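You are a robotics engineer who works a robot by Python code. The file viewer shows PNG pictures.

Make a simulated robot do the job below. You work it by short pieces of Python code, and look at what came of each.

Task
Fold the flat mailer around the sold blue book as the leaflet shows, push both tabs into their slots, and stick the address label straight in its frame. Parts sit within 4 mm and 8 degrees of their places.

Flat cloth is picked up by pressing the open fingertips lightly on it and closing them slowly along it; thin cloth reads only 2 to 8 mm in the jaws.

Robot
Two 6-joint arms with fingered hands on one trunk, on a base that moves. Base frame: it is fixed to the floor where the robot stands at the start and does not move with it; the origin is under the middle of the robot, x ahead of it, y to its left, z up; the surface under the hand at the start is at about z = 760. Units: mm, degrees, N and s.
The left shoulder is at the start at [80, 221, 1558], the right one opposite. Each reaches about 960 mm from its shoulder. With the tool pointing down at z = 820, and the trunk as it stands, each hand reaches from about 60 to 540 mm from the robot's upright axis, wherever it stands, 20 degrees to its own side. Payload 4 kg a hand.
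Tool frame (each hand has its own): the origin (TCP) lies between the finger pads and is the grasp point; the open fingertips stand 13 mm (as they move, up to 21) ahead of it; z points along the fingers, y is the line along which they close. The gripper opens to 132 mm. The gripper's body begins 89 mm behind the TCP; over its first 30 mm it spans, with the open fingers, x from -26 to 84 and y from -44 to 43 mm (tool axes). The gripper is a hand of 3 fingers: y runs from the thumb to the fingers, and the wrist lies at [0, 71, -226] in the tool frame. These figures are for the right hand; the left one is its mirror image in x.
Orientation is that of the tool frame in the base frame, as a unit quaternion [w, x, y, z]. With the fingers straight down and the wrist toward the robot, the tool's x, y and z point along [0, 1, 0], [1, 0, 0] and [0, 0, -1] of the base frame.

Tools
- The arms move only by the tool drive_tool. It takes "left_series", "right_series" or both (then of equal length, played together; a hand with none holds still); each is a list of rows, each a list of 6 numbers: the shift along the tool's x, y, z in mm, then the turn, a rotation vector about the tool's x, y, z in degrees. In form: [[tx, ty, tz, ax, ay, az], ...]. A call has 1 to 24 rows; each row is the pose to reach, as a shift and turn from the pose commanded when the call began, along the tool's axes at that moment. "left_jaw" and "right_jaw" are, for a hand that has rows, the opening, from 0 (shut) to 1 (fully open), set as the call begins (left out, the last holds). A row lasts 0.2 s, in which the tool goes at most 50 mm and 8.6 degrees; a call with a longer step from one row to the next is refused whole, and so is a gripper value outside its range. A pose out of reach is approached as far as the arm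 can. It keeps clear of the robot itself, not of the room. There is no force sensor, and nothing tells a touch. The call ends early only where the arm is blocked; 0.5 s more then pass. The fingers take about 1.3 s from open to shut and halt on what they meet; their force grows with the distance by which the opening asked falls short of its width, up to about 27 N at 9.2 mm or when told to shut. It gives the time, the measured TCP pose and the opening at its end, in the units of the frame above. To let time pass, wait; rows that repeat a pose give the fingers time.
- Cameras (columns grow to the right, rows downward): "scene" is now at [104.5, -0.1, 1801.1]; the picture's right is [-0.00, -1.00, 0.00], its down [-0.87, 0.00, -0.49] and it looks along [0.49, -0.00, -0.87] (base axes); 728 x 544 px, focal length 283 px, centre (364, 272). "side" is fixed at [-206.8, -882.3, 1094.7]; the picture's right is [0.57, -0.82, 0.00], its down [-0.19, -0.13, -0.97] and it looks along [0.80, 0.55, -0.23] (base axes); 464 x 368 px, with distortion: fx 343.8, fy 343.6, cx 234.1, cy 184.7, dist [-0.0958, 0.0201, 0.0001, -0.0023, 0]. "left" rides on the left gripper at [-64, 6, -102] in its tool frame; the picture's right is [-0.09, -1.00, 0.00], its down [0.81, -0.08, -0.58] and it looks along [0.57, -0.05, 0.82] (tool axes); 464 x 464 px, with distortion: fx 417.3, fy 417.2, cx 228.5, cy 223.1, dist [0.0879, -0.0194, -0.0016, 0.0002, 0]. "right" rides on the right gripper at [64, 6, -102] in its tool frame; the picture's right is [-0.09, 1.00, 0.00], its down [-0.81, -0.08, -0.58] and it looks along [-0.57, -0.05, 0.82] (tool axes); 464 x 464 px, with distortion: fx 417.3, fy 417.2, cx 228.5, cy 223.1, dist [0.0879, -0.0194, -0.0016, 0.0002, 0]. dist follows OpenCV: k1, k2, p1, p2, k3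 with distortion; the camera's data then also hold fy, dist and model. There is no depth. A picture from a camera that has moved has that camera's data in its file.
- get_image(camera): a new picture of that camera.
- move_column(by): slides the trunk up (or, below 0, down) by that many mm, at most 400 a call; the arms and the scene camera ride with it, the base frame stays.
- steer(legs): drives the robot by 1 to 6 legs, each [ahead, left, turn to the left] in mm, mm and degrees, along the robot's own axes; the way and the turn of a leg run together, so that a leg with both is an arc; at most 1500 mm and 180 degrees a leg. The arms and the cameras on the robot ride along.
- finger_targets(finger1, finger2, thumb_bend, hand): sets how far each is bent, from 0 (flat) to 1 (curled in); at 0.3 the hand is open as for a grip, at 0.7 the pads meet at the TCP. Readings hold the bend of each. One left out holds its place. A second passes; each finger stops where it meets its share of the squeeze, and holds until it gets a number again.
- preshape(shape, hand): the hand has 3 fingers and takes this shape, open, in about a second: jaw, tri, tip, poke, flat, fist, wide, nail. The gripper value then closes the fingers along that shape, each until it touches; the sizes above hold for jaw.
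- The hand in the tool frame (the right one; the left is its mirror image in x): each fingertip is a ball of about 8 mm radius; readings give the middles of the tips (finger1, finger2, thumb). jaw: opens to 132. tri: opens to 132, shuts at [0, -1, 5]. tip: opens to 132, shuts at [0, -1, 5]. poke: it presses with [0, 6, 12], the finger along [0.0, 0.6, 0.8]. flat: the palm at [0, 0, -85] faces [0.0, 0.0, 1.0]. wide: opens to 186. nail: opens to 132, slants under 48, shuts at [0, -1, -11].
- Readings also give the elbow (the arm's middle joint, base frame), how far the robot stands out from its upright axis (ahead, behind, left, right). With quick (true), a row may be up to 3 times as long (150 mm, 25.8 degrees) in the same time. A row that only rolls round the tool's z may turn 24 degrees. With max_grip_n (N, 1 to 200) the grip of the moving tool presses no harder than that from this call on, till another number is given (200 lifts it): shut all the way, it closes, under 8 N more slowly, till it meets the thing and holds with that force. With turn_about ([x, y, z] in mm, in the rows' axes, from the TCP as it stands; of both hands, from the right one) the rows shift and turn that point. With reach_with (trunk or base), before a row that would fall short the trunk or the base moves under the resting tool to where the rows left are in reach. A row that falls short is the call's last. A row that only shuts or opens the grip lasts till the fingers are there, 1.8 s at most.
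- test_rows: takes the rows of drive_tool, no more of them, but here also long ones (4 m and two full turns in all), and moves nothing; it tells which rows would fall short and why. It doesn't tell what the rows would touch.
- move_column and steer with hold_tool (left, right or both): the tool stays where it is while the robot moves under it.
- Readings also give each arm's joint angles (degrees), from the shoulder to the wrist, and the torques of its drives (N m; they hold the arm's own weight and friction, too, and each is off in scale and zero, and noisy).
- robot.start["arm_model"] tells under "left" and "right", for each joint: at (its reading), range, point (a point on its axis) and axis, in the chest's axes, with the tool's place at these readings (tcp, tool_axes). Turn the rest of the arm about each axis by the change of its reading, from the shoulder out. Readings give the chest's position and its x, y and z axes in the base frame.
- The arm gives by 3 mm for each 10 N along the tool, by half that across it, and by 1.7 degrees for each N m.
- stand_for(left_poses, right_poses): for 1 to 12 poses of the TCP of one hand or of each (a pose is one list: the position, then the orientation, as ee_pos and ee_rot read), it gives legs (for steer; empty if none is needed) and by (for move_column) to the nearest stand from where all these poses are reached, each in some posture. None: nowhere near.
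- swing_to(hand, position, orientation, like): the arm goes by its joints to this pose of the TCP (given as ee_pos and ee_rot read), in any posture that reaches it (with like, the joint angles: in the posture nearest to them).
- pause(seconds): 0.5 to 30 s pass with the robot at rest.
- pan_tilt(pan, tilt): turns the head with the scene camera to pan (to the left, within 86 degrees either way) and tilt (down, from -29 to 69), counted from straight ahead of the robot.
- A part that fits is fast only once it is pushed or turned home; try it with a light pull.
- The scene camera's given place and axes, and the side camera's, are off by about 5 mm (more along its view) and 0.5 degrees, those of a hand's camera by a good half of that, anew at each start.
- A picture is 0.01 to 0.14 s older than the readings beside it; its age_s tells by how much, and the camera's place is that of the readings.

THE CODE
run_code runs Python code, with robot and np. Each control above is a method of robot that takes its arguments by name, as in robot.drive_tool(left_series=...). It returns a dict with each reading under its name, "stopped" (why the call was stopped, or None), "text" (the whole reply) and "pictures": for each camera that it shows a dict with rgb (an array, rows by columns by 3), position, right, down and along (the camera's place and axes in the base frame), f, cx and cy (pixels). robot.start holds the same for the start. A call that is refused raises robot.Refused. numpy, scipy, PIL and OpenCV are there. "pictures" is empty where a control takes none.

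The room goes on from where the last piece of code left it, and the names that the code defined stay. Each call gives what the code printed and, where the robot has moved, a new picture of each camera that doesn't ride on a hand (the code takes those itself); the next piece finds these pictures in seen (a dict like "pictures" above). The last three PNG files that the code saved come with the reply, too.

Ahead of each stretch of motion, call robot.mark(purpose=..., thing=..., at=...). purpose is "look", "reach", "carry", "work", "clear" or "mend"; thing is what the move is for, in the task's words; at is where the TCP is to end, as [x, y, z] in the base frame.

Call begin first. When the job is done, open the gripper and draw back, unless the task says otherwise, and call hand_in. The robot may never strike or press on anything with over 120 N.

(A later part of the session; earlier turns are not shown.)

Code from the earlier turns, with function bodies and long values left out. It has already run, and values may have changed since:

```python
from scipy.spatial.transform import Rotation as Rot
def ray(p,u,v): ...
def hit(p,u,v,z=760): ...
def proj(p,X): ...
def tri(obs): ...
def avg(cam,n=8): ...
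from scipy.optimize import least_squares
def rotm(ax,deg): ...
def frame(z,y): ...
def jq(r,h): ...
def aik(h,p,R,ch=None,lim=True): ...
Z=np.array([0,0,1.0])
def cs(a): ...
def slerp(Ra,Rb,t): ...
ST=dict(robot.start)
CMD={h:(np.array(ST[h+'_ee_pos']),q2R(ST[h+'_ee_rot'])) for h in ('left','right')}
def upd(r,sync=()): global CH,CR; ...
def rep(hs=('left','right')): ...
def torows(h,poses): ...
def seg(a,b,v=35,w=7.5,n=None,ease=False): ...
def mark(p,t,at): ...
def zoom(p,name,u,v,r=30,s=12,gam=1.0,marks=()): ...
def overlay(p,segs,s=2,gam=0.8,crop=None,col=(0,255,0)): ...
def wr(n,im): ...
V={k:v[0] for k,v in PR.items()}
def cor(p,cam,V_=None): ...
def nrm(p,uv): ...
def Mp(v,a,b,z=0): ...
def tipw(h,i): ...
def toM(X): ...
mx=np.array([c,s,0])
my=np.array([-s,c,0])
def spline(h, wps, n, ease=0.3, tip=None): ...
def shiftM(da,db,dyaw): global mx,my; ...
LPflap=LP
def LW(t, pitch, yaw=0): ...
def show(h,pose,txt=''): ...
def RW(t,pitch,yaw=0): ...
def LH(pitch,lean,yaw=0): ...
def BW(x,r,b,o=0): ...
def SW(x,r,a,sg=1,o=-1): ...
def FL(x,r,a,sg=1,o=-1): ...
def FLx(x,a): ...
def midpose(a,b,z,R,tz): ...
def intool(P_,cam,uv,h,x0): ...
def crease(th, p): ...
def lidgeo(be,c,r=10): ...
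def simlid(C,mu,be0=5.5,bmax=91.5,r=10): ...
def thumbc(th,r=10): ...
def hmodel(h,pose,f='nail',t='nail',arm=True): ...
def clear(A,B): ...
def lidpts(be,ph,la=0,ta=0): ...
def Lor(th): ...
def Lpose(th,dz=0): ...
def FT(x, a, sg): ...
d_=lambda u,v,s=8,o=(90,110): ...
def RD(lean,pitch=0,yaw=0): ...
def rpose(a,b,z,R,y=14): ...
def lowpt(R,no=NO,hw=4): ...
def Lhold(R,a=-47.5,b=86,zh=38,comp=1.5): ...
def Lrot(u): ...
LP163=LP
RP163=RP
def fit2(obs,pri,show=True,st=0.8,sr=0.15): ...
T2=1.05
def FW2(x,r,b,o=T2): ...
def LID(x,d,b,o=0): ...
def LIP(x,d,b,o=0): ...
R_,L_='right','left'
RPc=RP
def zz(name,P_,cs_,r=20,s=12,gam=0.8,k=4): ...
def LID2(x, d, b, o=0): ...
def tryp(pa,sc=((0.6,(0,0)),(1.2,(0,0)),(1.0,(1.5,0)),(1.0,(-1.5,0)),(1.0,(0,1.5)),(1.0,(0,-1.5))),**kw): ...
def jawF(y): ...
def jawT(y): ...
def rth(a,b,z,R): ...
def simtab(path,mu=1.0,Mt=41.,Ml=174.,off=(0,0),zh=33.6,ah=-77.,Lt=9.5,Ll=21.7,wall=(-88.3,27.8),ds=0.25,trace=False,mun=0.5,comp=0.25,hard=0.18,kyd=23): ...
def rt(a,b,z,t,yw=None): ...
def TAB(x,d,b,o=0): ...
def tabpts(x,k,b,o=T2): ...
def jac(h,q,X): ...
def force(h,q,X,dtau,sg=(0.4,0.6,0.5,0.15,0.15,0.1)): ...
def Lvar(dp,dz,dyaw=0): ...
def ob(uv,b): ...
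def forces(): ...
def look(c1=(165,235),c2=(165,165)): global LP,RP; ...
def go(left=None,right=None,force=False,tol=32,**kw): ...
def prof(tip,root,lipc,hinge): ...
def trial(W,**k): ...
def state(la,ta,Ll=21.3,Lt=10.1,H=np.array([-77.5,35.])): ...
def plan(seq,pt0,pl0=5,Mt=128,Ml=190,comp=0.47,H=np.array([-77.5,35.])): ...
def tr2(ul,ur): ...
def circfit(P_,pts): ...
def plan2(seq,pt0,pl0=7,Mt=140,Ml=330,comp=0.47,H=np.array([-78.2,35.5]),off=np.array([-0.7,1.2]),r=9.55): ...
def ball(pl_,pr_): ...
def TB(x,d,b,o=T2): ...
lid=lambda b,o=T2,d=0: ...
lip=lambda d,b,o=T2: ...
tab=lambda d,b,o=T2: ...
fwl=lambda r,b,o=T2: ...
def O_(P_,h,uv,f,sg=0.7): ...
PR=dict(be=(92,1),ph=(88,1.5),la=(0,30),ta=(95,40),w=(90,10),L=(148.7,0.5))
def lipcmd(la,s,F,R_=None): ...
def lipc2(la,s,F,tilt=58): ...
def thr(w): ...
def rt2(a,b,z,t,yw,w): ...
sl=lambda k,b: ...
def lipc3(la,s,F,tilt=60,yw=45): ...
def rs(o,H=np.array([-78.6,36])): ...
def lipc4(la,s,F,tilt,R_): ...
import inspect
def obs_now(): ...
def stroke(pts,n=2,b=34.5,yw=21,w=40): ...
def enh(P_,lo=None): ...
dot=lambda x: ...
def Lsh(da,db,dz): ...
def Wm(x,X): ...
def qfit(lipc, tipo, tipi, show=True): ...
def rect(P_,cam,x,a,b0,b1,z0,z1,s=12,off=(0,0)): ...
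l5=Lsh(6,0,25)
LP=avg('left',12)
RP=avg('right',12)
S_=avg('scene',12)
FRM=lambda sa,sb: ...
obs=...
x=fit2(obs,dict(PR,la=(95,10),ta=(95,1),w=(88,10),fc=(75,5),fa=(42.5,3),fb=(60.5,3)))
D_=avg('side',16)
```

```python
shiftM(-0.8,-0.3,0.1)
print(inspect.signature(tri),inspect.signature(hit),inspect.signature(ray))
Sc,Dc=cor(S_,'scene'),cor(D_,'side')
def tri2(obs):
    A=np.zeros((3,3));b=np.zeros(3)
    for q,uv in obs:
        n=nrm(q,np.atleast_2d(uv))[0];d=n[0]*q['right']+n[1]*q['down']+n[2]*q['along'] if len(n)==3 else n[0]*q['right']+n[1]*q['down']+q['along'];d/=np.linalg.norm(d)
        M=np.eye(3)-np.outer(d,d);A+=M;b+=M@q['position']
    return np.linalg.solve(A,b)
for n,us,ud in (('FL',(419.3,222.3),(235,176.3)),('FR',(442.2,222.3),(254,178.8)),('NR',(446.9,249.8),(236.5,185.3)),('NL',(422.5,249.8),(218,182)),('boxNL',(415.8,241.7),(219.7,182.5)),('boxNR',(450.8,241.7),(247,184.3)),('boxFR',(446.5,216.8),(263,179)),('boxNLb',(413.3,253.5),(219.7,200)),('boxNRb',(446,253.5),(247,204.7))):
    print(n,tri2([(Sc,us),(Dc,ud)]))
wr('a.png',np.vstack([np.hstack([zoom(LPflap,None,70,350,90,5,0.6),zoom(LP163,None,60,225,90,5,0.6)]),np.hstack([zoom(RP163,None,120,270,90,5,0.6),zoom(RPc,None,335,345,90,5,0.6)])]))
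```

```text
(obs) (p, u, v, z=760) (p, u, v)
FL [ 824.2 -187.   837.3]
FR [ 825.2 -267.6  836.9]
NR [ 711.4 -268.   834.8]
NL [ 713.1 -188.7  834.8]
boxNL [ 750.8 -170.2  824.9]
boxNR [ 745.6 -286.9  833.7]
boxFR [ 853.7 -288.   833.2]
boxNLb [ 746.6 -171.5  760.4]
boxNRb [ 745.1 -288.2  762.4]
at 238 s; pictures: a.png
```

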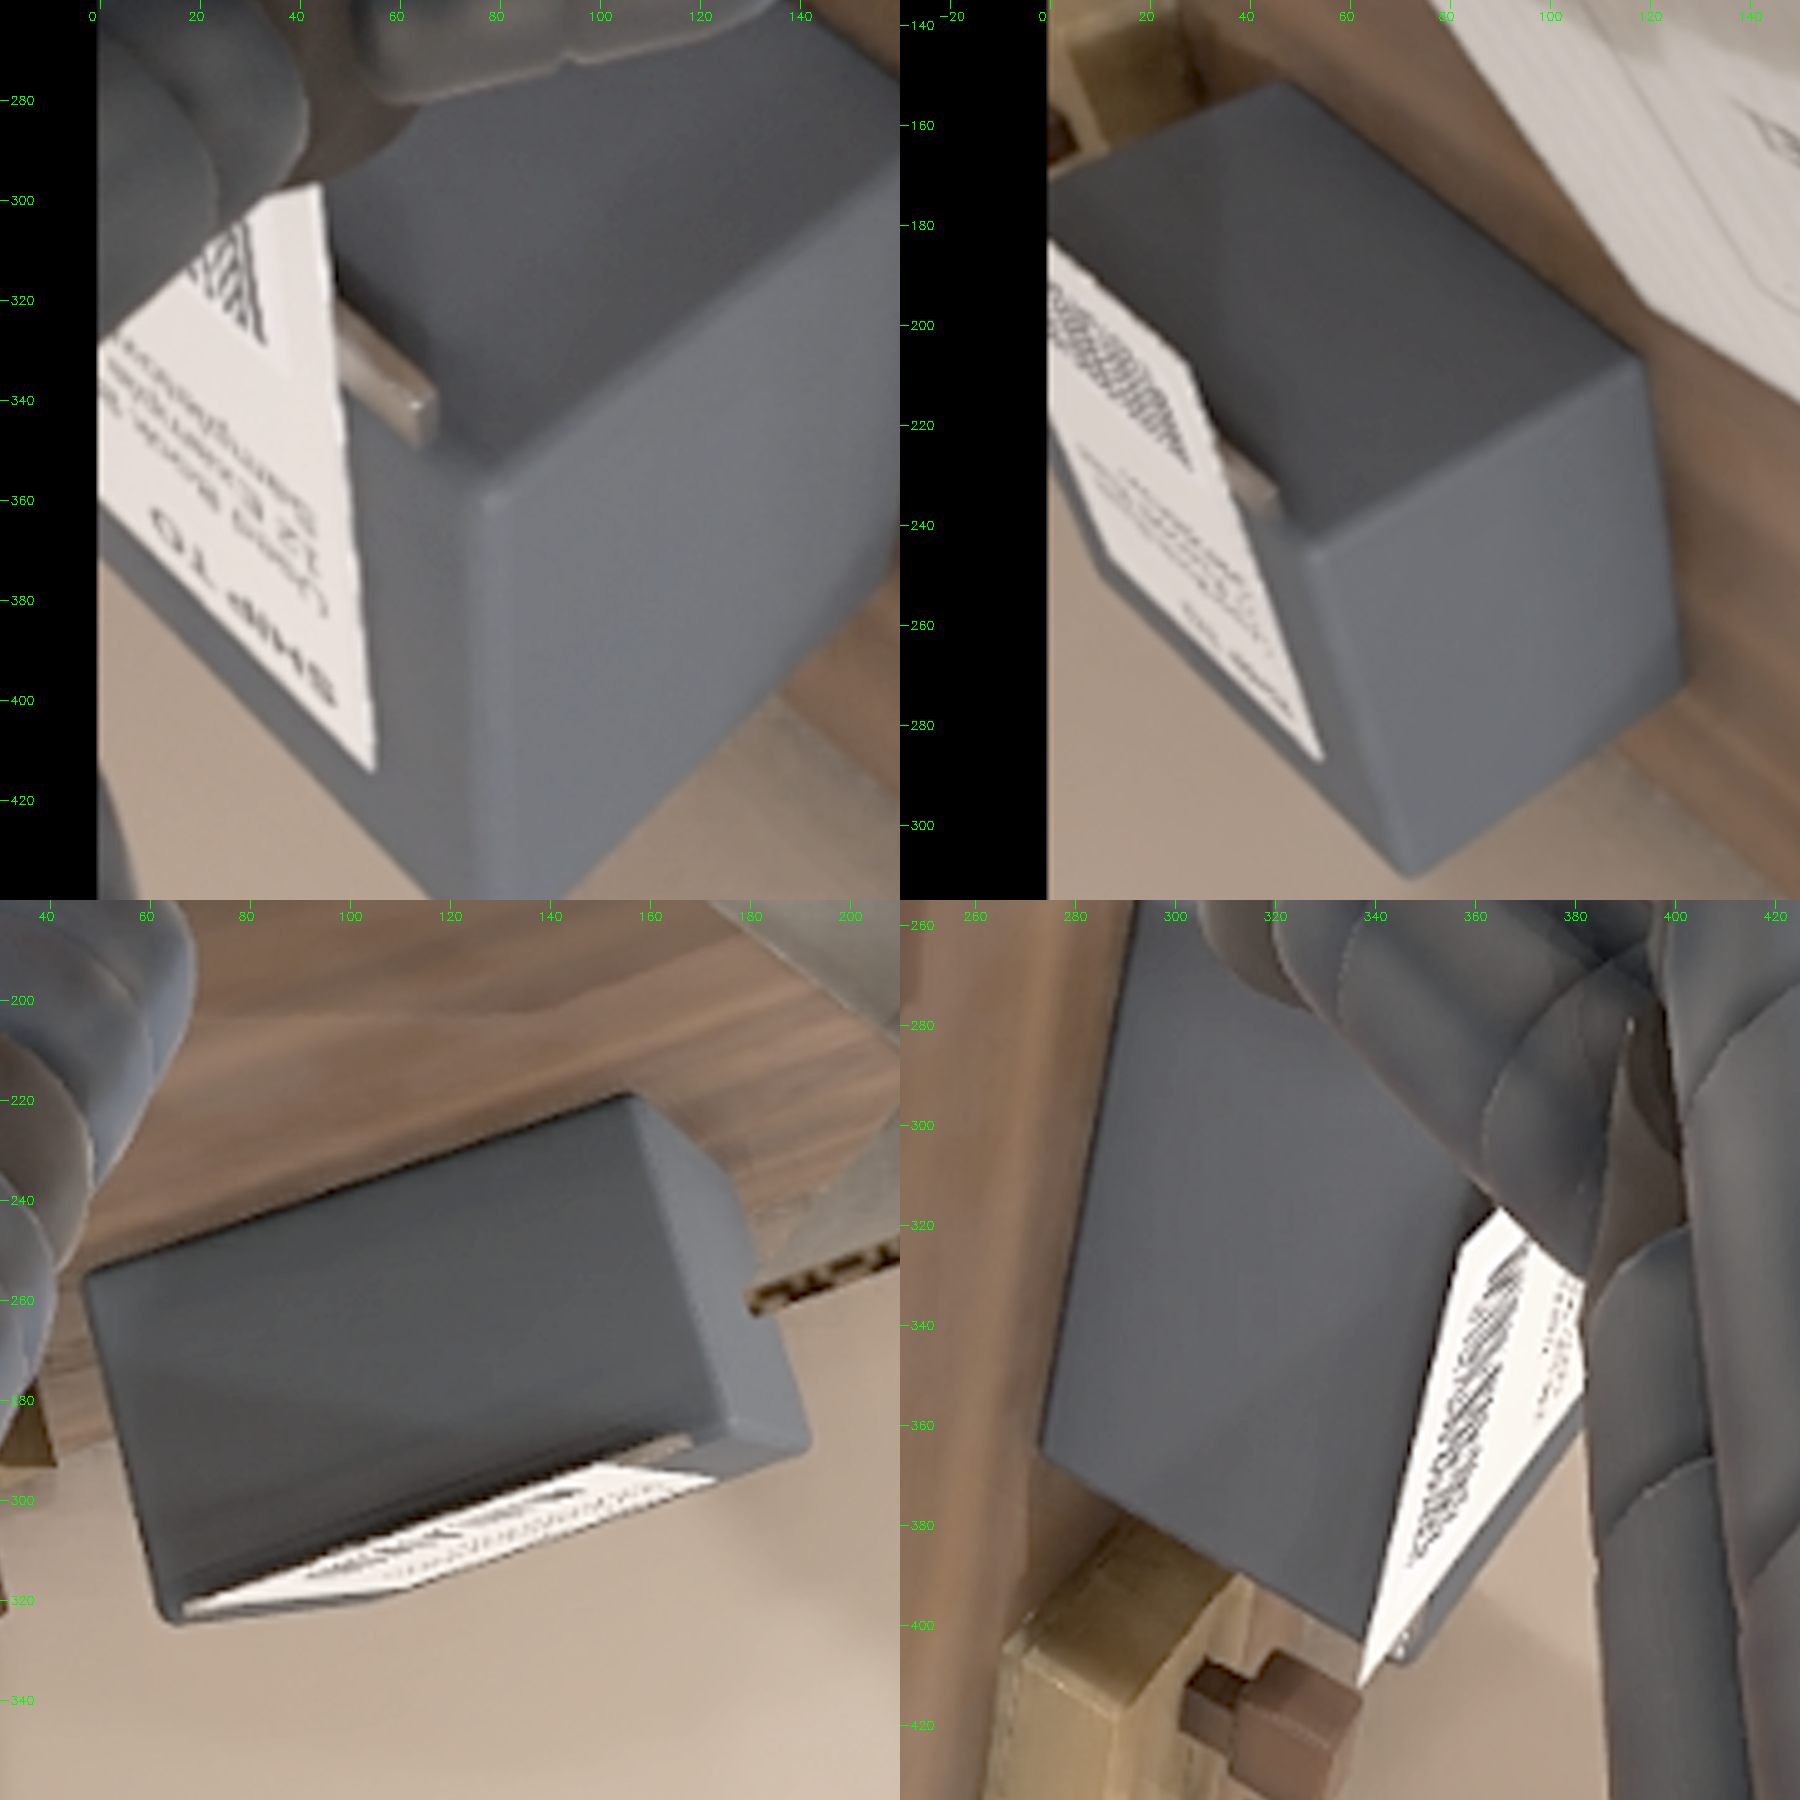

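```python
def fitW(obs,pri,st={'left':0.8,'right':0.8,'scene':1.5,'side':3},sr=0.15,show=True):
    # like fit2, but models give world points
    keys=list(pri);ids=list({id(o[0]):0 for o in obs});cams={id(o[0]):cor(o[0],o[1]) for o in obs};nm={id(o[0]):o[1] for o in obs};ns=[nrm(o[0],o[2]) for o in obs];nk=len(keys)
    def res(xv):
        x=dict(zip(keys,xv));out=[];CC={}
        for k,i in enumerate(ids):
            q=cams[i];e=xv[nk+6*k:nk+6*k+6];CC[i]=(Rot.from_rotvec(np.radians(e[3:])).as_matrix()@np.stack([q['right'],q['down'],q['along']]),q['position']+e[:3],q['f'])
        for o,n in zip(obs,ns):
            Rc,pc,f=CC[id(o[0])];X=np.array(o[3](x),float);sg=o[4]
            if X.ndim==1: c=Rc@(X-pc);out.append((c[:2]/c[2]-n[0,:2])*f/sg)
            else: m=np.cross(Rc@(X[0]-pc),Rc@(X[1]-pc));out.append(n@m/np.hypot(m[0],m[1])*f/sg)
        return out
    sig=np.r_[[pri[k][1] for k in keys],np.concatenate([[st[nm[i]]]*3+[sr]*3 for i in ids])];x0=np.r_[[pri[k][0] for k in keys],np.zeros(6*len(ids))]
    s=least_squares(lambda xv:np.concatenate(res(xv)+[(xv-x0)/sig]),x0,loss='soft_l1',f_scale=2)
    e=np.sqrt(np.diag(np.linalg.inv(s.jac.T@s.jac)));x=dict(zip(keys,s.x))
    if show: print(' '.join('%s=%.1f(%.1f)'%(k,x[k],ee) for k,ee in zip(keys,e)),'\n res',[round(float(np.abs(r).max()),1) for r in res(s.x)],'\n cam',s.x[nk:].round(1).tolist())
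    return x
def labR(x): return Rot.from_euler('ZYX',[x['yaw'],-x['pit'],x['rol']],degrees=True).as_matrix()
def LB(u,v): return lambda x:np.array([x['cx'],x['cy'],x['cz']])+labR(x)@np.array([u*x['hl'],v*x['hw'],0])
NL,NR,FL_,FR_=LB(-1,1),LB(-1,-1),LB(1,1),LB(1,-1)
obsL=[O_(S_,'scene',(419.3,222.3),FL_,0.5),O_(S_,'scene',(442.2,222.3),FR_,0.5),O_(S_,'scene',(446.9,249.8),NR,0.5),O_(S_,'scene',(422.5,249.8),NL,0.5),
 O_(D_,'side',(235,176.3),FL_,0.8),O_(D_,'side',(254,178.8),FR_,0.8),O_(D_,'side',(236.5,185.3),NR,0.8),O_(D_,'side',(218,182),NL,0.8),
 O_(LPflap,L_,(43.7,296.5),NL),O_(LPflap,L_,(55,414.3),FL_),O_(LP163,L_,(27.7,207.3),NL),O_(LP163,L_,(54.7,287.5),FL_),O_(LP163,L_,(11.5,249.3),FR_,1),
 O_(RP163,R_,(151,292.3),NL,1),O_(RP163,R_,(174,296),FL_,1),O_(RP163,R_,(66.5,321.5),NR,1),O_(RPc,R_,(357.3,324.5),NL),O_(RPc,R_,(336.7,412.7),NR)]
PL0=dict(cx=(768,10),cy=(-228,10),cz=(835,10),yaw=(0,5),pit=(0,5),rol=(0,1),hl=(56,5),hw=(39,5))
xl=fitW(obsL,PL0)
print([np.round(f(xl),1) for f in (NL,NR,FL_,FR_)])
print('printer corner bottom',tri2([(cor(LP163,'left'),(118.5,206)),(cor(RP163,'right'),(156.5,218.5)),(Sc,(413.3,253.5))]),'top',tri2([(cor(LP163,'left'),(52.5,246)),(cor(RP163,'right'),(176,284.5)),(cor(LPflap,'left'),(78,360))]),'bar',tri2([(cor(LP163,'left'),(45,233.5)),(cor(RP163,'right'),(168,288)),(cor(LPflap,'left'),(66,340))]))
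print('frame centre',Mp(V,-2.9,0,37),V['ma'])
print(ST['text'][:1500])
```

```text
cx=771.0(2.0) cy=-229.7(1.4) cz=835.8(0.9) yaw=-0.0(0.4) pit=0.5(0.3) rol=-0.5(0.4) hl=57.2(0.8) hw=39.2(0.4) 
 res [0.4, 0.4, 0.5, 0.7, 1.2, 0.1, 0.4, 0.6, 0.3, 0.4, 0.6, 0.3, 2.5, 1.3, 0.9, 0.8, 0.1, 0.4] 
 cam [0.4, -0.3, 0.2, -0.1, -0.1, 0.0, 0.6, -1.0, 0.2, -0.0, -0.1, -0.0, -0.1, 0.3, -0.2, 0.0, -0.0, 0.0, -0.0, -0.1, 0.1, -0.0, 0.0, -0.0, 0.1, 0.3, -0.3, -0.1, -0.1, -0.0, -0.2, -0.3, 0.2, 0.1, -0.0, -0.0]
[array([ 713.9, -190.5,  835.1]), array([ 713.8, -268.9,  835.7]), array([ 828.2, -190.5,  836. ]), array([ 828.1, -268.9,  836.6])]
printer corner bottom [ 746.6 -171.4  761.6] top [ 751.8 -172.8  832.2] bar [ 739.3 -179.1  833.5]
frame centre [588.5  -5.  800. ] 15.311080702731491
time_s: 238.4
left_ee_pos: [498.4, 55.8, 802.8]
left_ee_rot: [0.21, 0.738, -0.637, 0.072]
left_grip_width: 45.2
left_shape: fingers
left_bend: [0.56, 0.05, 0.48]
left_fingertips: [[-12.5, 30.9, 5.1], [12.9, 99.1, -9.4], [0.1, -22.8, -20.0]]
left_joint angles: [-15.2, -10.9, 0.0, 112.2, 6.5, -68.1, -149.3]
left_joint torques: [2.79, 6.57, 1.48, 6.49, 0.4, 0.45, 0.4]
left_elbow: [132.4, 230.2, 991.5]
right_ee_pos: [486.6, 11.3, 815.0]
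right_ee_rot: [0.231, 0.358, 0.758, 0.493]
right_grip_width: 38.8
right_shape: wide
right_bend: [0.58, 0.58, 0.59]
right_fingertips: [[12.2, 27.9, 5.4], [-11.4, 28.1, 5.5], [0.7, -29.1, 4.0]]
right_joint angles: [-33.4, -25.0, 0.0, 114.4, 3.0, -63.6, -6.8]
right_joint torques: [0.0, 1.2, 0.08, 7.72, 0.08, 0.53, 0.15]
right_elbow: [63.9, -292.0, 1011.8]
left joints allow a turn about the tool's z of: [10.0, -80.0]
trunk travel left (down, up): [-621.0, 219.0]
robot x, y, heading: [86.9, 0.4, -0.2]
stands out: [501.0, 290.0, 309.0, 361.0]
chest position: [89.0, 1.1, 1368.6]
chest axes: [[1.0, 0.0001, -0.0009], [-0.0001, 1.0, 0.0001], [0.0009, -0.0001, 1.0]]
head pan, tilt: [-0.1, 60.3]
at 238 s; pictures: none, as the robot has not moved
```

```python
X0=np.array([1.,0,0])
def worR(t,yaw):
    c,s=cs(t);return rotm(Z,yaw)@frame(-Z*c+X0*s,X0 if t<89 else Z)
print(worR(90,0),worR(60,0))
def labT(xl): return np.array([xl['cx'],xl['cy'],xl['cz']]),labR(xl)
def place(theta,dz=0.3,hl=57.2):
    # label pose with its far edge on the frame's left end, pitched by theta
    Rl=np.stack([my,-mx,Z],1);Rl=rotm(mx,-theta)@Rl
    e=Mp(V,-2.9,hl,37+dz);return e-Rl[:,0]*hl,Rl
pl,Rl=labT(xl)
def best(h,p,R,q0):
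    s=aik(h,p,R,None,False)
    if not s: return None
    return min(s,key=lambda q:np.abs(np.array(q)-q0).sum())
q0=np.array(jq(ST,'right'))
for psi in (20,0,-15,-30):
    Rg=worR(90,psi);pg=np.array([725,-229.7,835.5])-Rg@np.array([0,0,4.5])
    rel=(Rl.T@(pg-pl),Rl.T@Rg)
    p2,R2=place(23);pp=(p2+R2@rel[0],R2@rel[1])
    qa=best('right',pg,Rg,q0);qb=best('right',*pp,q0)
    S=hmodel('right',pp,jawF(8),jawT(9),arm=False)
    print(psi,None if qa is None else np.round(qa),None if qb is None else np.round(qb),toM(pp[0]),min((round(s[1][2]-s[2]-800,1),s[0],tuple(toM(s[1]).round())) for s in S))
print(robot.start['arm_model']['right'])
```

```text
[[ 0.  0.  1.]
 [ 1.  0.  0.]
 [ 0.  1. -0.]] [[ 0.   0.5  0.9]
 [ 1.   0.   0. ]
 [ 0.   0.9 -0.5]]
20 [ 15.  -3.  85.  38. -45. -53.] [  -4.   29.   56.   21. -106. -116.] [ -1.3 -41.7  79.3] (np.float64(7.2), 't.0', (np.float64(12.0), np.float64(-94.0), np.float64(55.0)))
0 [  2.  -7.  89.   3. -32.  -3.] [  -0.   15.   78.   26. -100. -102.] [ -2.9 -41.9  79.4] (np.float64(8.4), 't.0', (np.float64(-3.0), np.float64(-97.0), np.float64(56.0)))
-15 [ -8.  -5.  88. -29. -39.  39.] [  1.   6.  90.  27. -92. -92.] [ -4.  -41.8  79.4] (np.float64(7.8), 't.0', (np.float64(-15.0), np.float64(-95.0), np.float64(56.0)))
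-30 [-16.   0.  82. -44. -52.  65.] [  0.  -3.  99.  27. -80. -81.] [ -5.1 -41.4  79.2] (np.float64(6.1), 't.0', (np.float64(-26.0), np.float64(-91.0), np.float64(54.0)))
{'at': [0.0, 38.77, 0.0, 37.32, 0.0, -115.95, 0.0], 'range': [[-107.0, 107.0], [-66.0, 124.0], [0.0, 0.0], [2.0, 147.0], [-164.0, 164.0], [-115.0, 115.0], [-172.0, 172.0]], 'point': [[74.0, -220.8, 104.0], [74.4, -220.8, 0.4], [145.2, -220.8, -87.1], [339.8, -220.8, -267.3], [437.1, -220.8, -330.1], [663.0, -220.8, -385.2], [618.3, -220.8, -439.1]], 'axis': [[0.0036, 0.0, -1.0], [0.0, -1.0, 0.0], [0.0, 0.0, 0.0], [0.0, -1.0, 0.0], [0.9715, 0.0, -0.2371], [0.0, -1.0, 0.0001], [-0.6382, -0.0001, -0.7699]], 'slides': [False, False, False, False, False, False, False], 'tcp': [593.7, -220.9, -611.2], 'tool_axes': [[0.0, 1.0, -0.0001], [1.0, 0.0, 0.006], [0.006, -0.0001, -1.0]]}
at 238 s; pictures: none, as the robot has not moved
```

```python
Rg=worR(90,0)
pre=(np.array([672,-229.7,835.5]),Rg)
wps=[(np.array([480,-15,850.]),slerp(CMD['right'][1],Rg,0.12)),(np.array([520,-115,878.]),slerp(CMD['right'][1],Rg,0.5)),(np.array([605,-212,856.]),slerp(CMD['right'][1],Rg,0.92)),pre]
P=spline('right',wps,11,0.5,(0,0,0))
def boxd(p,c,R,h):
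    d=np.abs(R.T@(p-c))-h;return np.linalg.norm(np.maximum(d,0))+min(d.max(),0)
OB={'mailer':(Mp(V,-2,0,17.5),np.stack([mx,my,Z],1),np.array([76,105.5,19.6])),'printer':(np.array([800,-229.7,797.]),np.eye(3),np.array([54,58.5,37.])),'bar':(np.array([743,-229.7,832.]),np.eye(3),np.array([4,51,3.])),'panel':(np.array([490,-340,770.]),np.eye(3),np.array([105,105,12.])),'table':(np.array([600,0,711.]),np.eye(3),np.array([300,1000,50.]))}
def env(h,p,f,t,skip=()):
    S=hmodel(h,p,f,t);return min((round(boxd(s[1],*o)-s[2],1),k,s[0]) for s in S for k,o in OB.items() if k not in skip)
Rl5=rotm(my,-5)@CMD['left'][1]
print(np.array([mx,my,Z])@Rl5)
lh=(Mp(V,-25,66,84),Rl5)
PLh=spline('left',[(CMD['left'][0]+Z*22+mx*4,slerp(CMD['left'][1],Rl5,0.3)),lh],11,0.5,(0,0,0))
for p,l in zip(P,PLh): print(p[0].round(),env('right',p,jawF(28),jawT(28)),env('left',l,jawF(30),jawT(30)),clear(hmodel('right',p,jawF(28),jawT(28)),hmodel('left',l,jawF(60),jawT(30))))
print(robot.test_rows(right_series=torows('right',P),left_series=torows('left',PLh))['text'][:300])
```

```text
[[-0.1 -1.  -0.2]
 [-0.9  0.2 -0.3]
 [ 0.4  0.1 -0.9]]
[481.   0. 834.] (np.float64(23.2), 'mailer', 't.2') (np.float64(-13.3), 'mailer', 't.2') (36, 'f+12.1', 'f+12.0')
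[480. -18. 852.] (np.float64(34.7), 'mailer', 't.2') (np.float64(-6.8), 'mailer', 't.2') (51, 'f+12.2', 'f+12.1')
[487. -46. 864.] (np.float64(42.2), 'mailer', 't.2') (np.float64(0.1), 'mailer', 't.2') (78, 'f+12.2', 'f+12.1')
[502. -82. 874.] (np.float64(45.5), 'mailer', 't.2') (np.float64(5.9), 'mailer', 't.2') (106, 'cam', 'f+12.1')
[ 522. -118.  878.] (np.float64(44.0), 'mailer', 't.2') (np.float64(11.2), 'mailer', 't.2') (117, 'cam', 'f+12.1')
[ 544. -153.  874.] (np.float64(43.8), 'mailer', 't.2') (np.float64(16.3), 'mailer', 't.2') (131, 'cam', 'f+12.2')
[ 570. -186.  867.] (np.float64(44.5), 'panel', 't.0') (np.float64(20.7), 'mailer', 't.2') (144, 'cam', 'f+12.2')
[ 598. -208.  858.] (np.float64(24.2), 'panel', 't.0') (np.float64(24.1), 'mailer', 't.2') (153, 'cam', 'f+12.2')
[ 625. -220.  850.] (np.float64(11.2), 'panel', 't.0') (np.float64(26.4), 'mailer', 't.2') (160, 'cam', 'f+12.2')
[ 651. -227.  842.] (np.float64(5.6), 'panel', 't.0') (np.float64(27.6), 'mailer', 't.2') (168, 'cam', 'f+12.2')
[ 672. -230.  836.] (np.float64(7.7), 'panel', 't.0') (np.float64(28.1), 'mailer', 't.2') (173, 'cam', 'f+12.2')
every row is in reach
left fingertips at the last pose, as now bent (base frame): [[517.0, 59.0, 843.0], [455.0, 35.0, 874.0], [574.0, 63.0, 863.0]]
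right fingertips at the last pose, as now bent (base frame): [[678.0, -218.0, 863.0], [678.0, -242.0, 863.0], [677.0, -230.0, 806.0]]
at 238 s; pictures: scene, side
```

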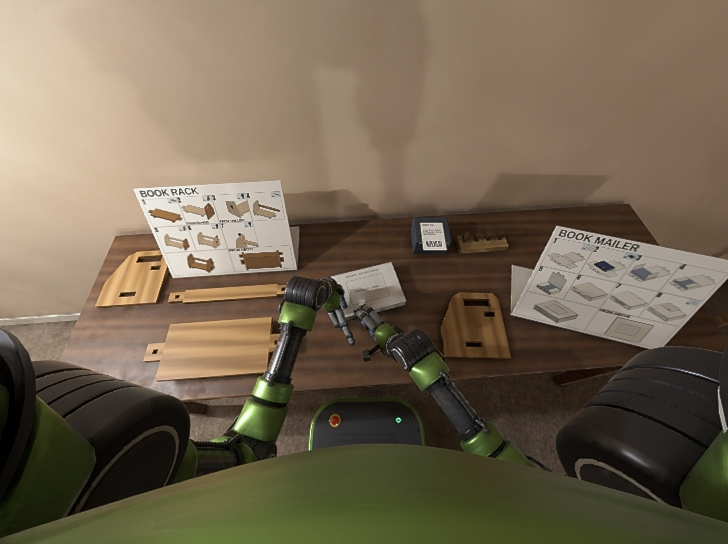

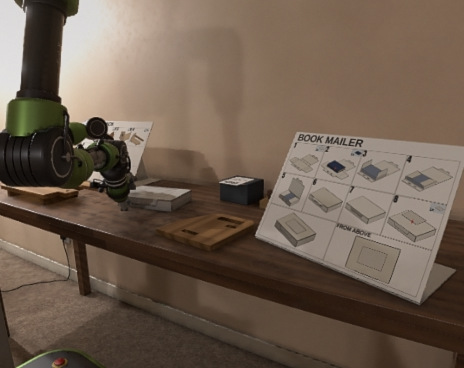

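```python
wps[2]=(np.array([612,-214,862.]),wps[2][1])
P=spline('right',wps,11,0.5,(0,0,0))
Rl5=rotm(my,7)@CMD['left'][1];print(np.array([mx,my,Z])@Rl5)
lh=(Mp(V,-22,64,82),Rl5)
PLh=spline('left',[(CMD['left'][0]+Z*28+mx*4,slerp(CMD['left'][1],Rl5,0.3)),lh],7,0.1,(0,0,0))
print([env('right',p,jawF(28),jawT(28))[0] for p in P])
mark('reach','address label',pre[0])
go(left=PLh,right=P,left_jaw=28/132)
look((230,230),(165,165));rep();print([toM(tipw('left',i)) for i in range(3)])
```

```text
[[-0.  -0.9 -0.4]
 [-0.9  0.2 -0.3]
 [ 0.4  0.3 -0.9]]
[np.float64(23.2), np.float64(34.7), np.float64(42.3), np.float64(45.6), np.float64(44.0), np.float64(44.9), np.float64(47.8), np.float64(29.4), np.float64(16.8), np.float64(8.4), np.float64(7.7)]
left t 241.9 p [552.8  52.4 847. ] err [-0.4  0.7  2. ] ang 0.1 w 27.6 q [ -11.8    1.7  106.7   10.6  -81.5 -149.7] 
   tau [1.9 9.9 6.8 0.4 0.4 0.4] bend [0.67, 0.66, 0.48] tips [[-12.1, 21.5, -11.1], [11.6, 22.6, -10.9], [0.5, -23.2, -11.9]]
right t 241.9 p [ 672.  -229.4  834.2] err [ 0.   0.3 -1.3] ang 0.4 w 38.9 q [  1.8 -14.2  95.4   2.8 -31.2  -3.2] 
   tau [0.1 4.9 8.2 0.1 0.7 0.1] bend [0.58, 0.58, 0.59] tips [[12.2, 27.9, 5.4], [-11.4, 28.1, 5.5], [0.7, -29.1, 4.0]]
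[array([-37.7,  83.2,  96.2]), array([-39.3,  61.4, 105.3]), array([ 3.8, 64.7, 86.6])]
at 242 s; pictures: scene, side, a.png, b.png
```

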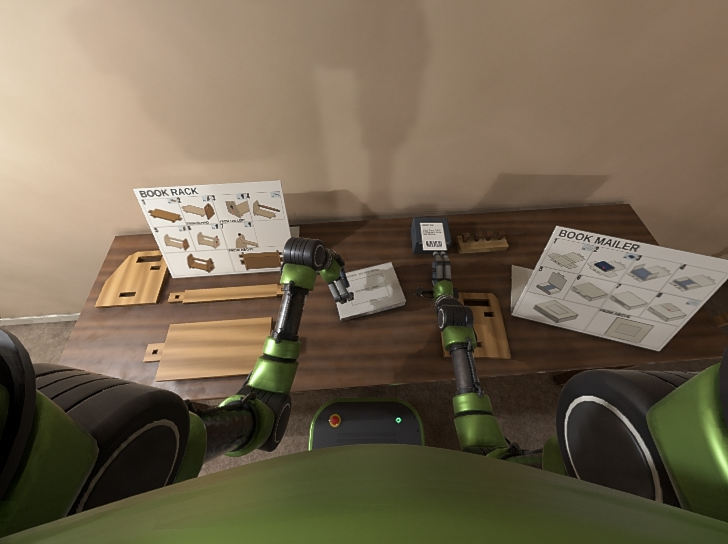

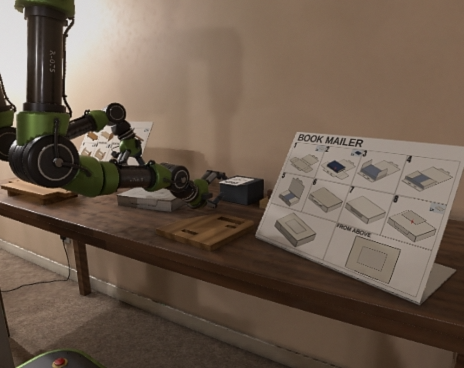

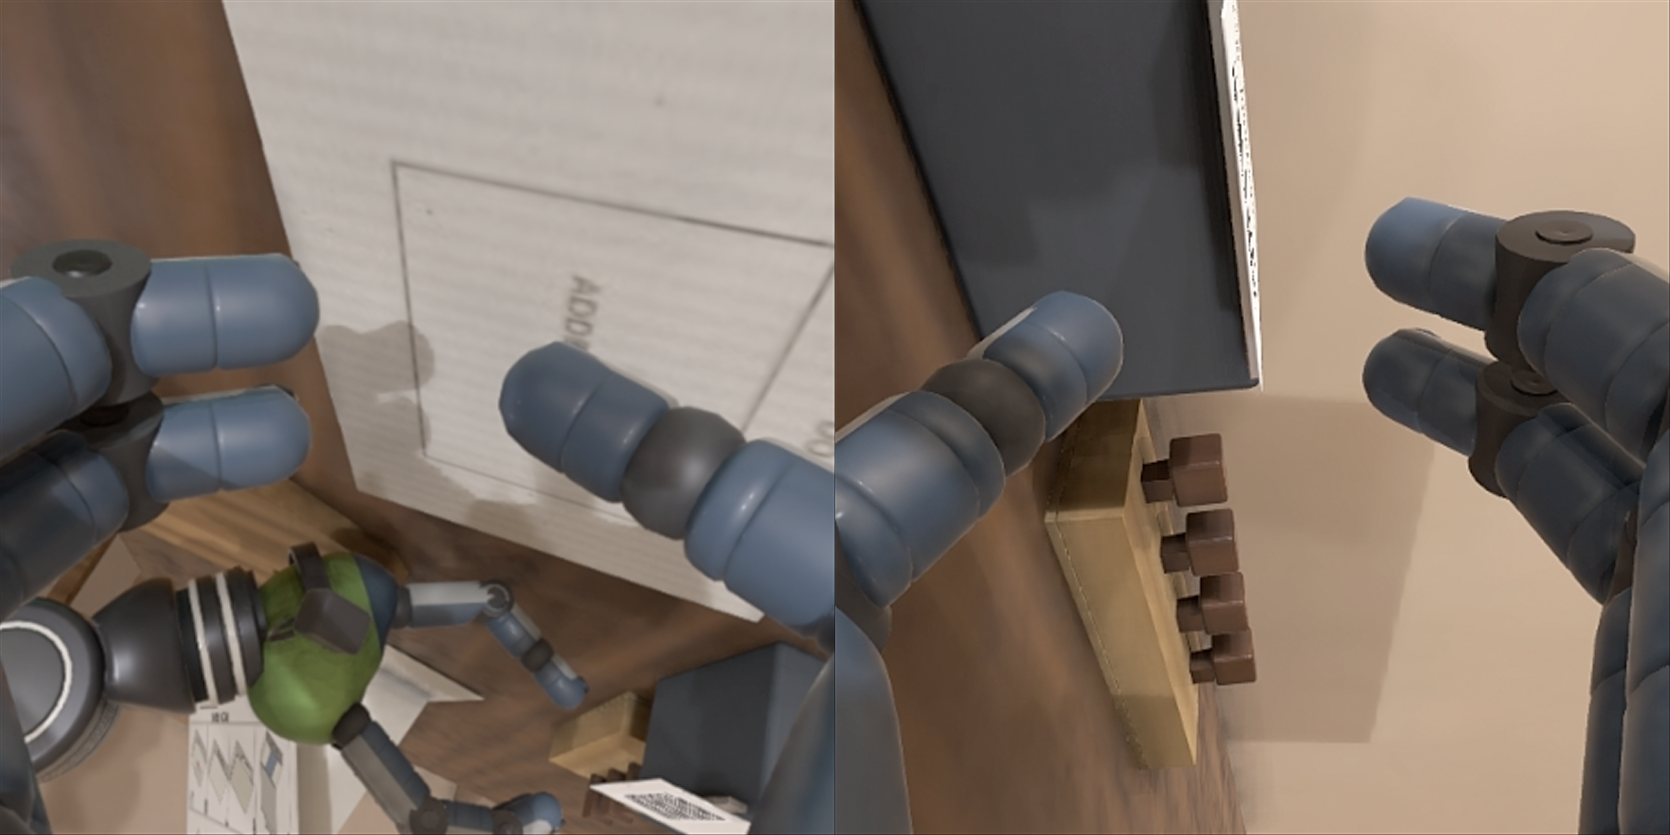

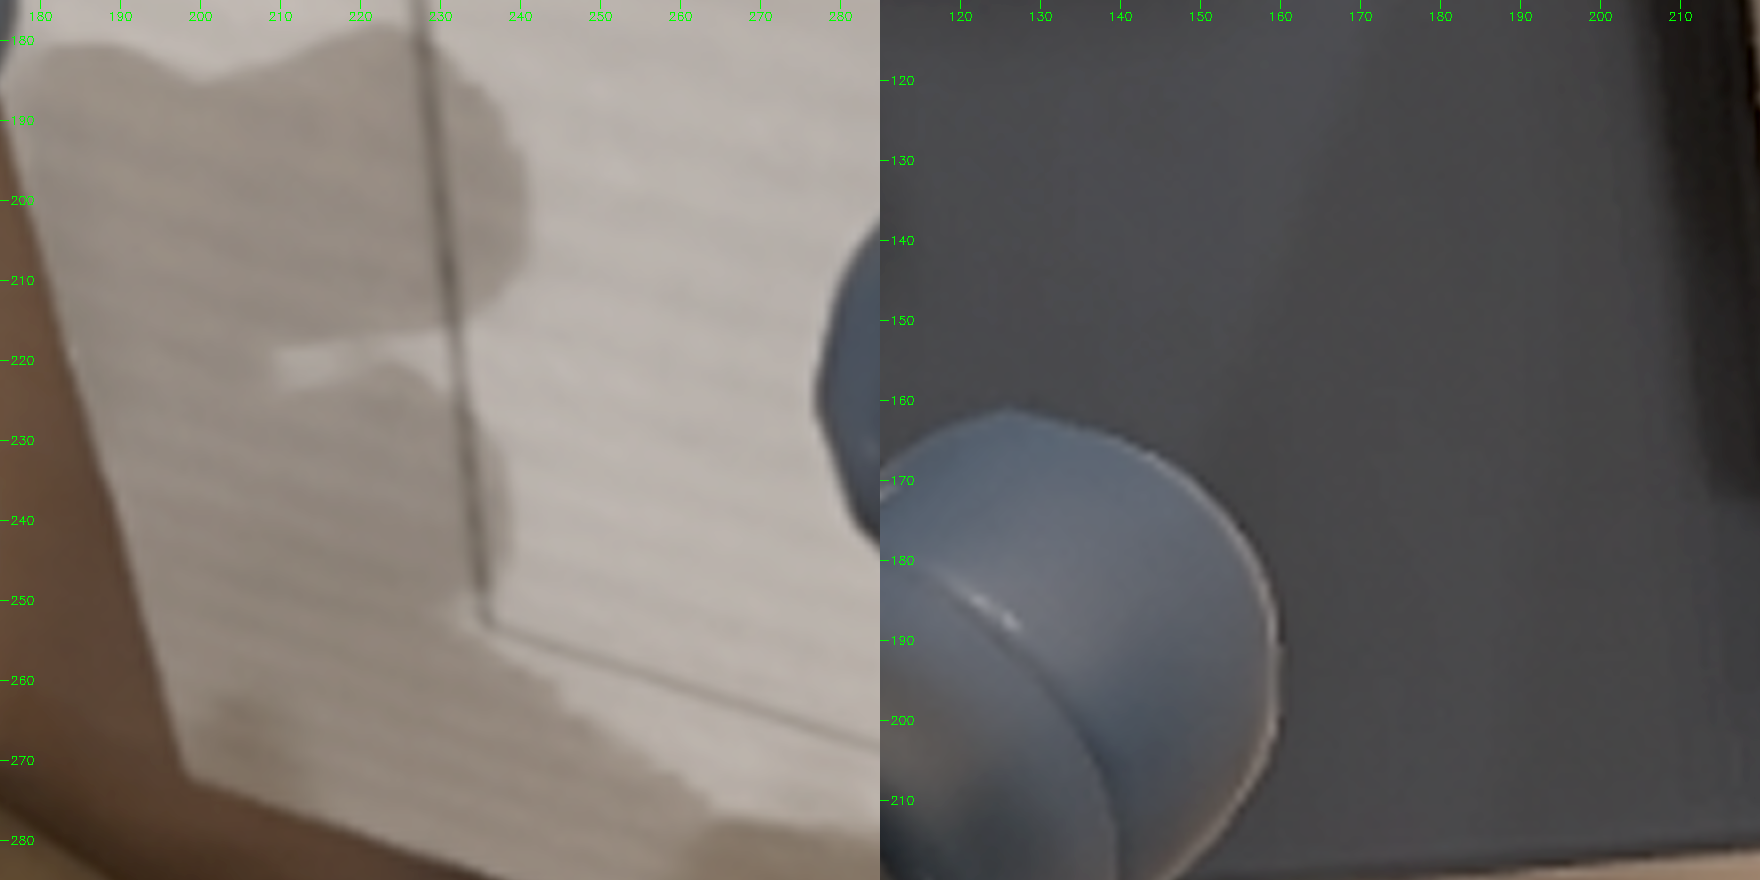

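```python
LPpre,RPpre=LP,RP
zz('a.png',RP,[(235,210),(215,10),(226,100),(232,190)],r=14,s=16,gam=1.0)
wr('b.png',overlay(LP,[],9,gam=0.9,crop=(270,400,440,464)))
print([proj(cor(RP,'right'),f(xl)[None])[0] for f in (NL,NR,FL_,FR_)],[proj(cor(LP,'left'),f(xl)[None])[0] for f in (NL,NR,FL_,FR_)])
```

```text
[array([215.9,  16.3]), array([238. , 222.8]), array([222.5, -25.9]), array([236. , 119.6])] [array([366.9, 432.5]), array([328.1, 437.5]), array([512.8, 504.6]), array([446.4, 496.5])]
at 242 s; pictures: a.png, b.png
```

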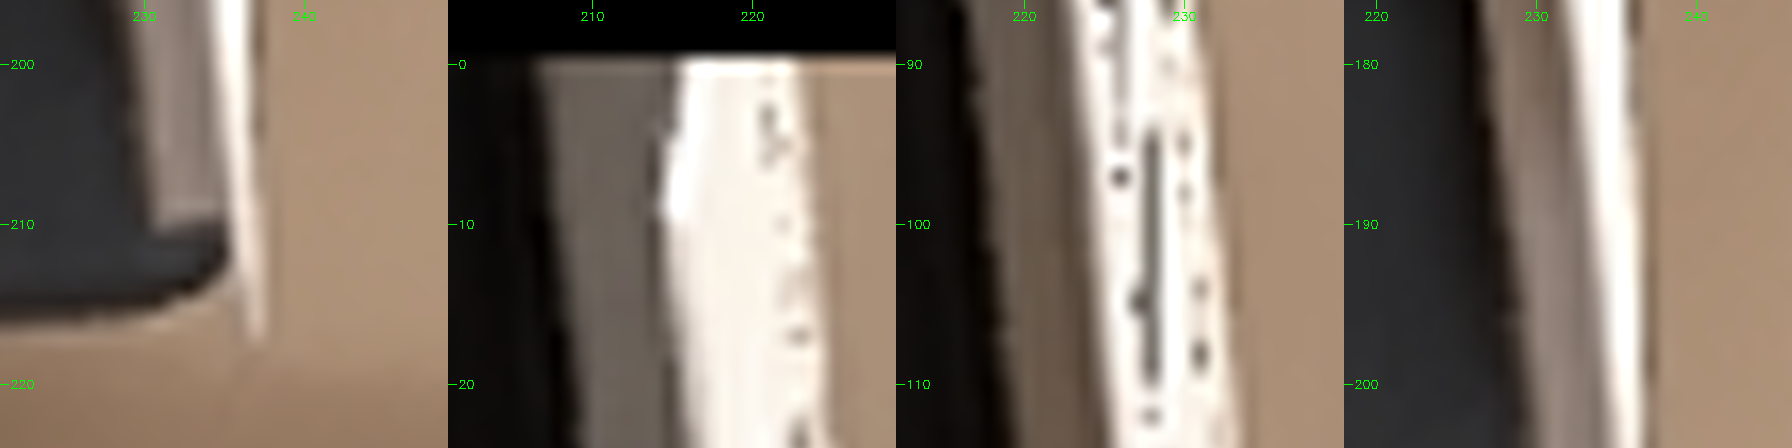

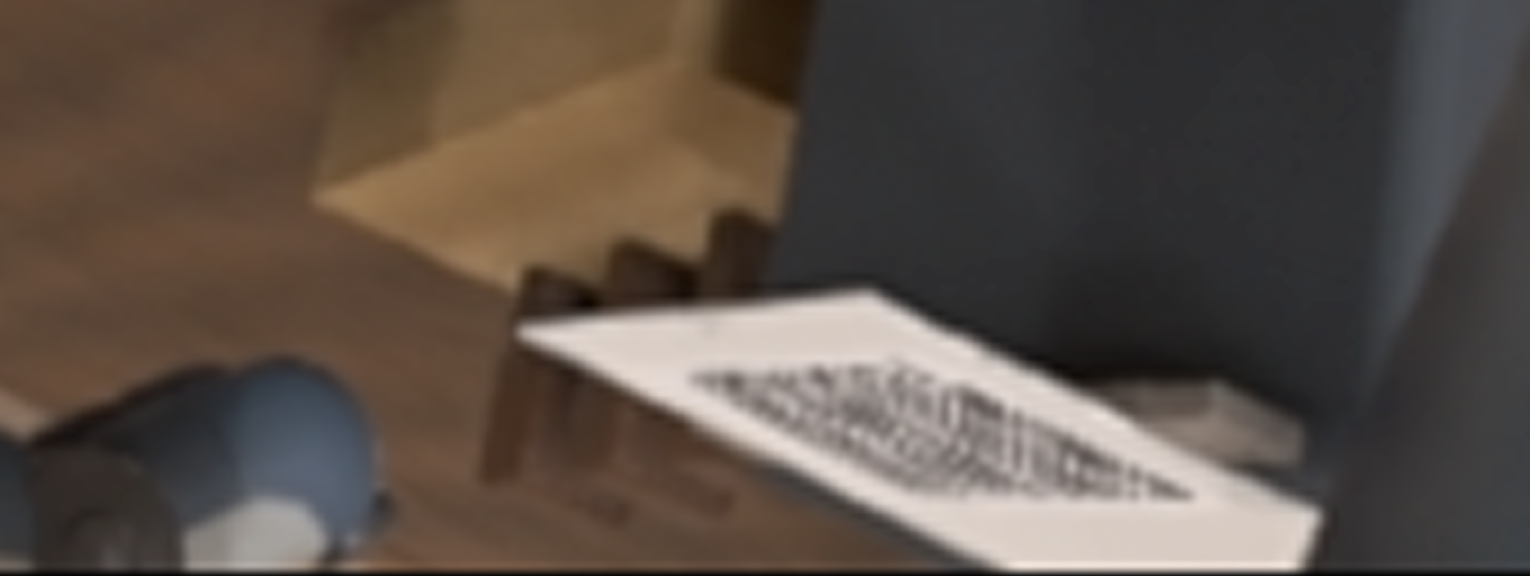

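```python
obsL2=obsL+[O_(RP,R_,(214.4,9),NL,1),O_(RP,R_,(237.2,218.5),NR,1),O_(LP,L_,(367,432),NL),O_(LP,L_,(326.5,436.7),NR)]
xl=fitW(obsL2,PL0)
print([np.round(f(xl),1) for f in (NL,NR,FL_,FR_)])
q=cor(RP,'right');print(q['position'],[hit(q,*uv,z=835.3) for uv in ((214.4,9),)])
print('bar corner',tri2([(cor(LP,'left'),(405.3,442.3)),(cor(LP163,'left'),(45,232.5)),(cor(LPflap,'left'),(67,338))]))
```

```text
cx=770.6(1.3) cy=-228.8(1.0) cz=835.8(0.6) yaw=-0.3(0.4) pit=0.3(0.3) rol=-0.5(0.3) hl=57.4(0.8) hw=39.0(0.4) 
 res [0.6, 0.4, 0.6, 0.6, 1.4, 0.2, 0.4, 0.7, 0.4, 0.4, 0.7, 0.3, 2.5, 1.0, 0.6, 1.1, 0.3, 0.5, 0.1, 0.4, 0.9, 1.1] 
 cam [0.3, -0.2, 0.1, -0.1, -0.0, 0.0, 0.3, -0.6, 0.2, -0.0, -0.1, -0.0, 0.1, 0.5, -0.3, 0.1, -0.1, 0.0, 0.0, -0.0, 0.1, -0.0, 0.0, -0.0, 0.2, 0.5, -0.3, -0.1, -0.2, 0.0, -0.2, -0.1, 0.2, 0.1, -0.0, -0.0, -0.4, -0.8, 0.2, 0.1, -0.0, -0.0, 0.0, -0.1, 0.0, 0.0, -0.0, 0.0]
[array([ 713.4, -189.5,  835.1]), array([ 713. , -267.6,  835.9]), array([ 828.2, -190.1,  835.8]), array([ 827.8, -268.2,  836.5])]
[ 570.  -166.6  841. ] [array([ 702.8, -186.8,  835.3])]
bar corner [ 738.3 -178.9  832.3]
at 242 s; pictures: none, as the robot has not moved
```

```python
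pg=(np.array([719.3,-228.8,836.4]),Rg)
mark('reach','address label',pg[0])
go(right=seg(CMD['right'],pg,n=4,ease=True),right_jaw=20/186)
rep(('right',));print([tipw('right',i) for i in range(3)])
look((330,400),(230,190))
```

```text
right t 243.2 p [ 719.1 -229.6  833.7] err [-0.2 -0.8 -2.7] ang 0.3 w 20.1 q [  1.4  -7.1  89.    2.3 -31.8  -2.6] 
   tau [0.1 7.9 7.3 0.1 0.7 0.2] bend [0.65, 0.64, 0.64] tips [[11.5, 17.6, 5.2], [-12.4, 17.7, 5.2], [-0.6, -18.6, 3.8]]
[array([ 724.3, -218.2,  851.4]), array([ 724.3, -242.1,  851.3]), array([ 722.9, -230.1,  815.1])]
at 243 s; pictures: scene, side, a.png, b.png
```

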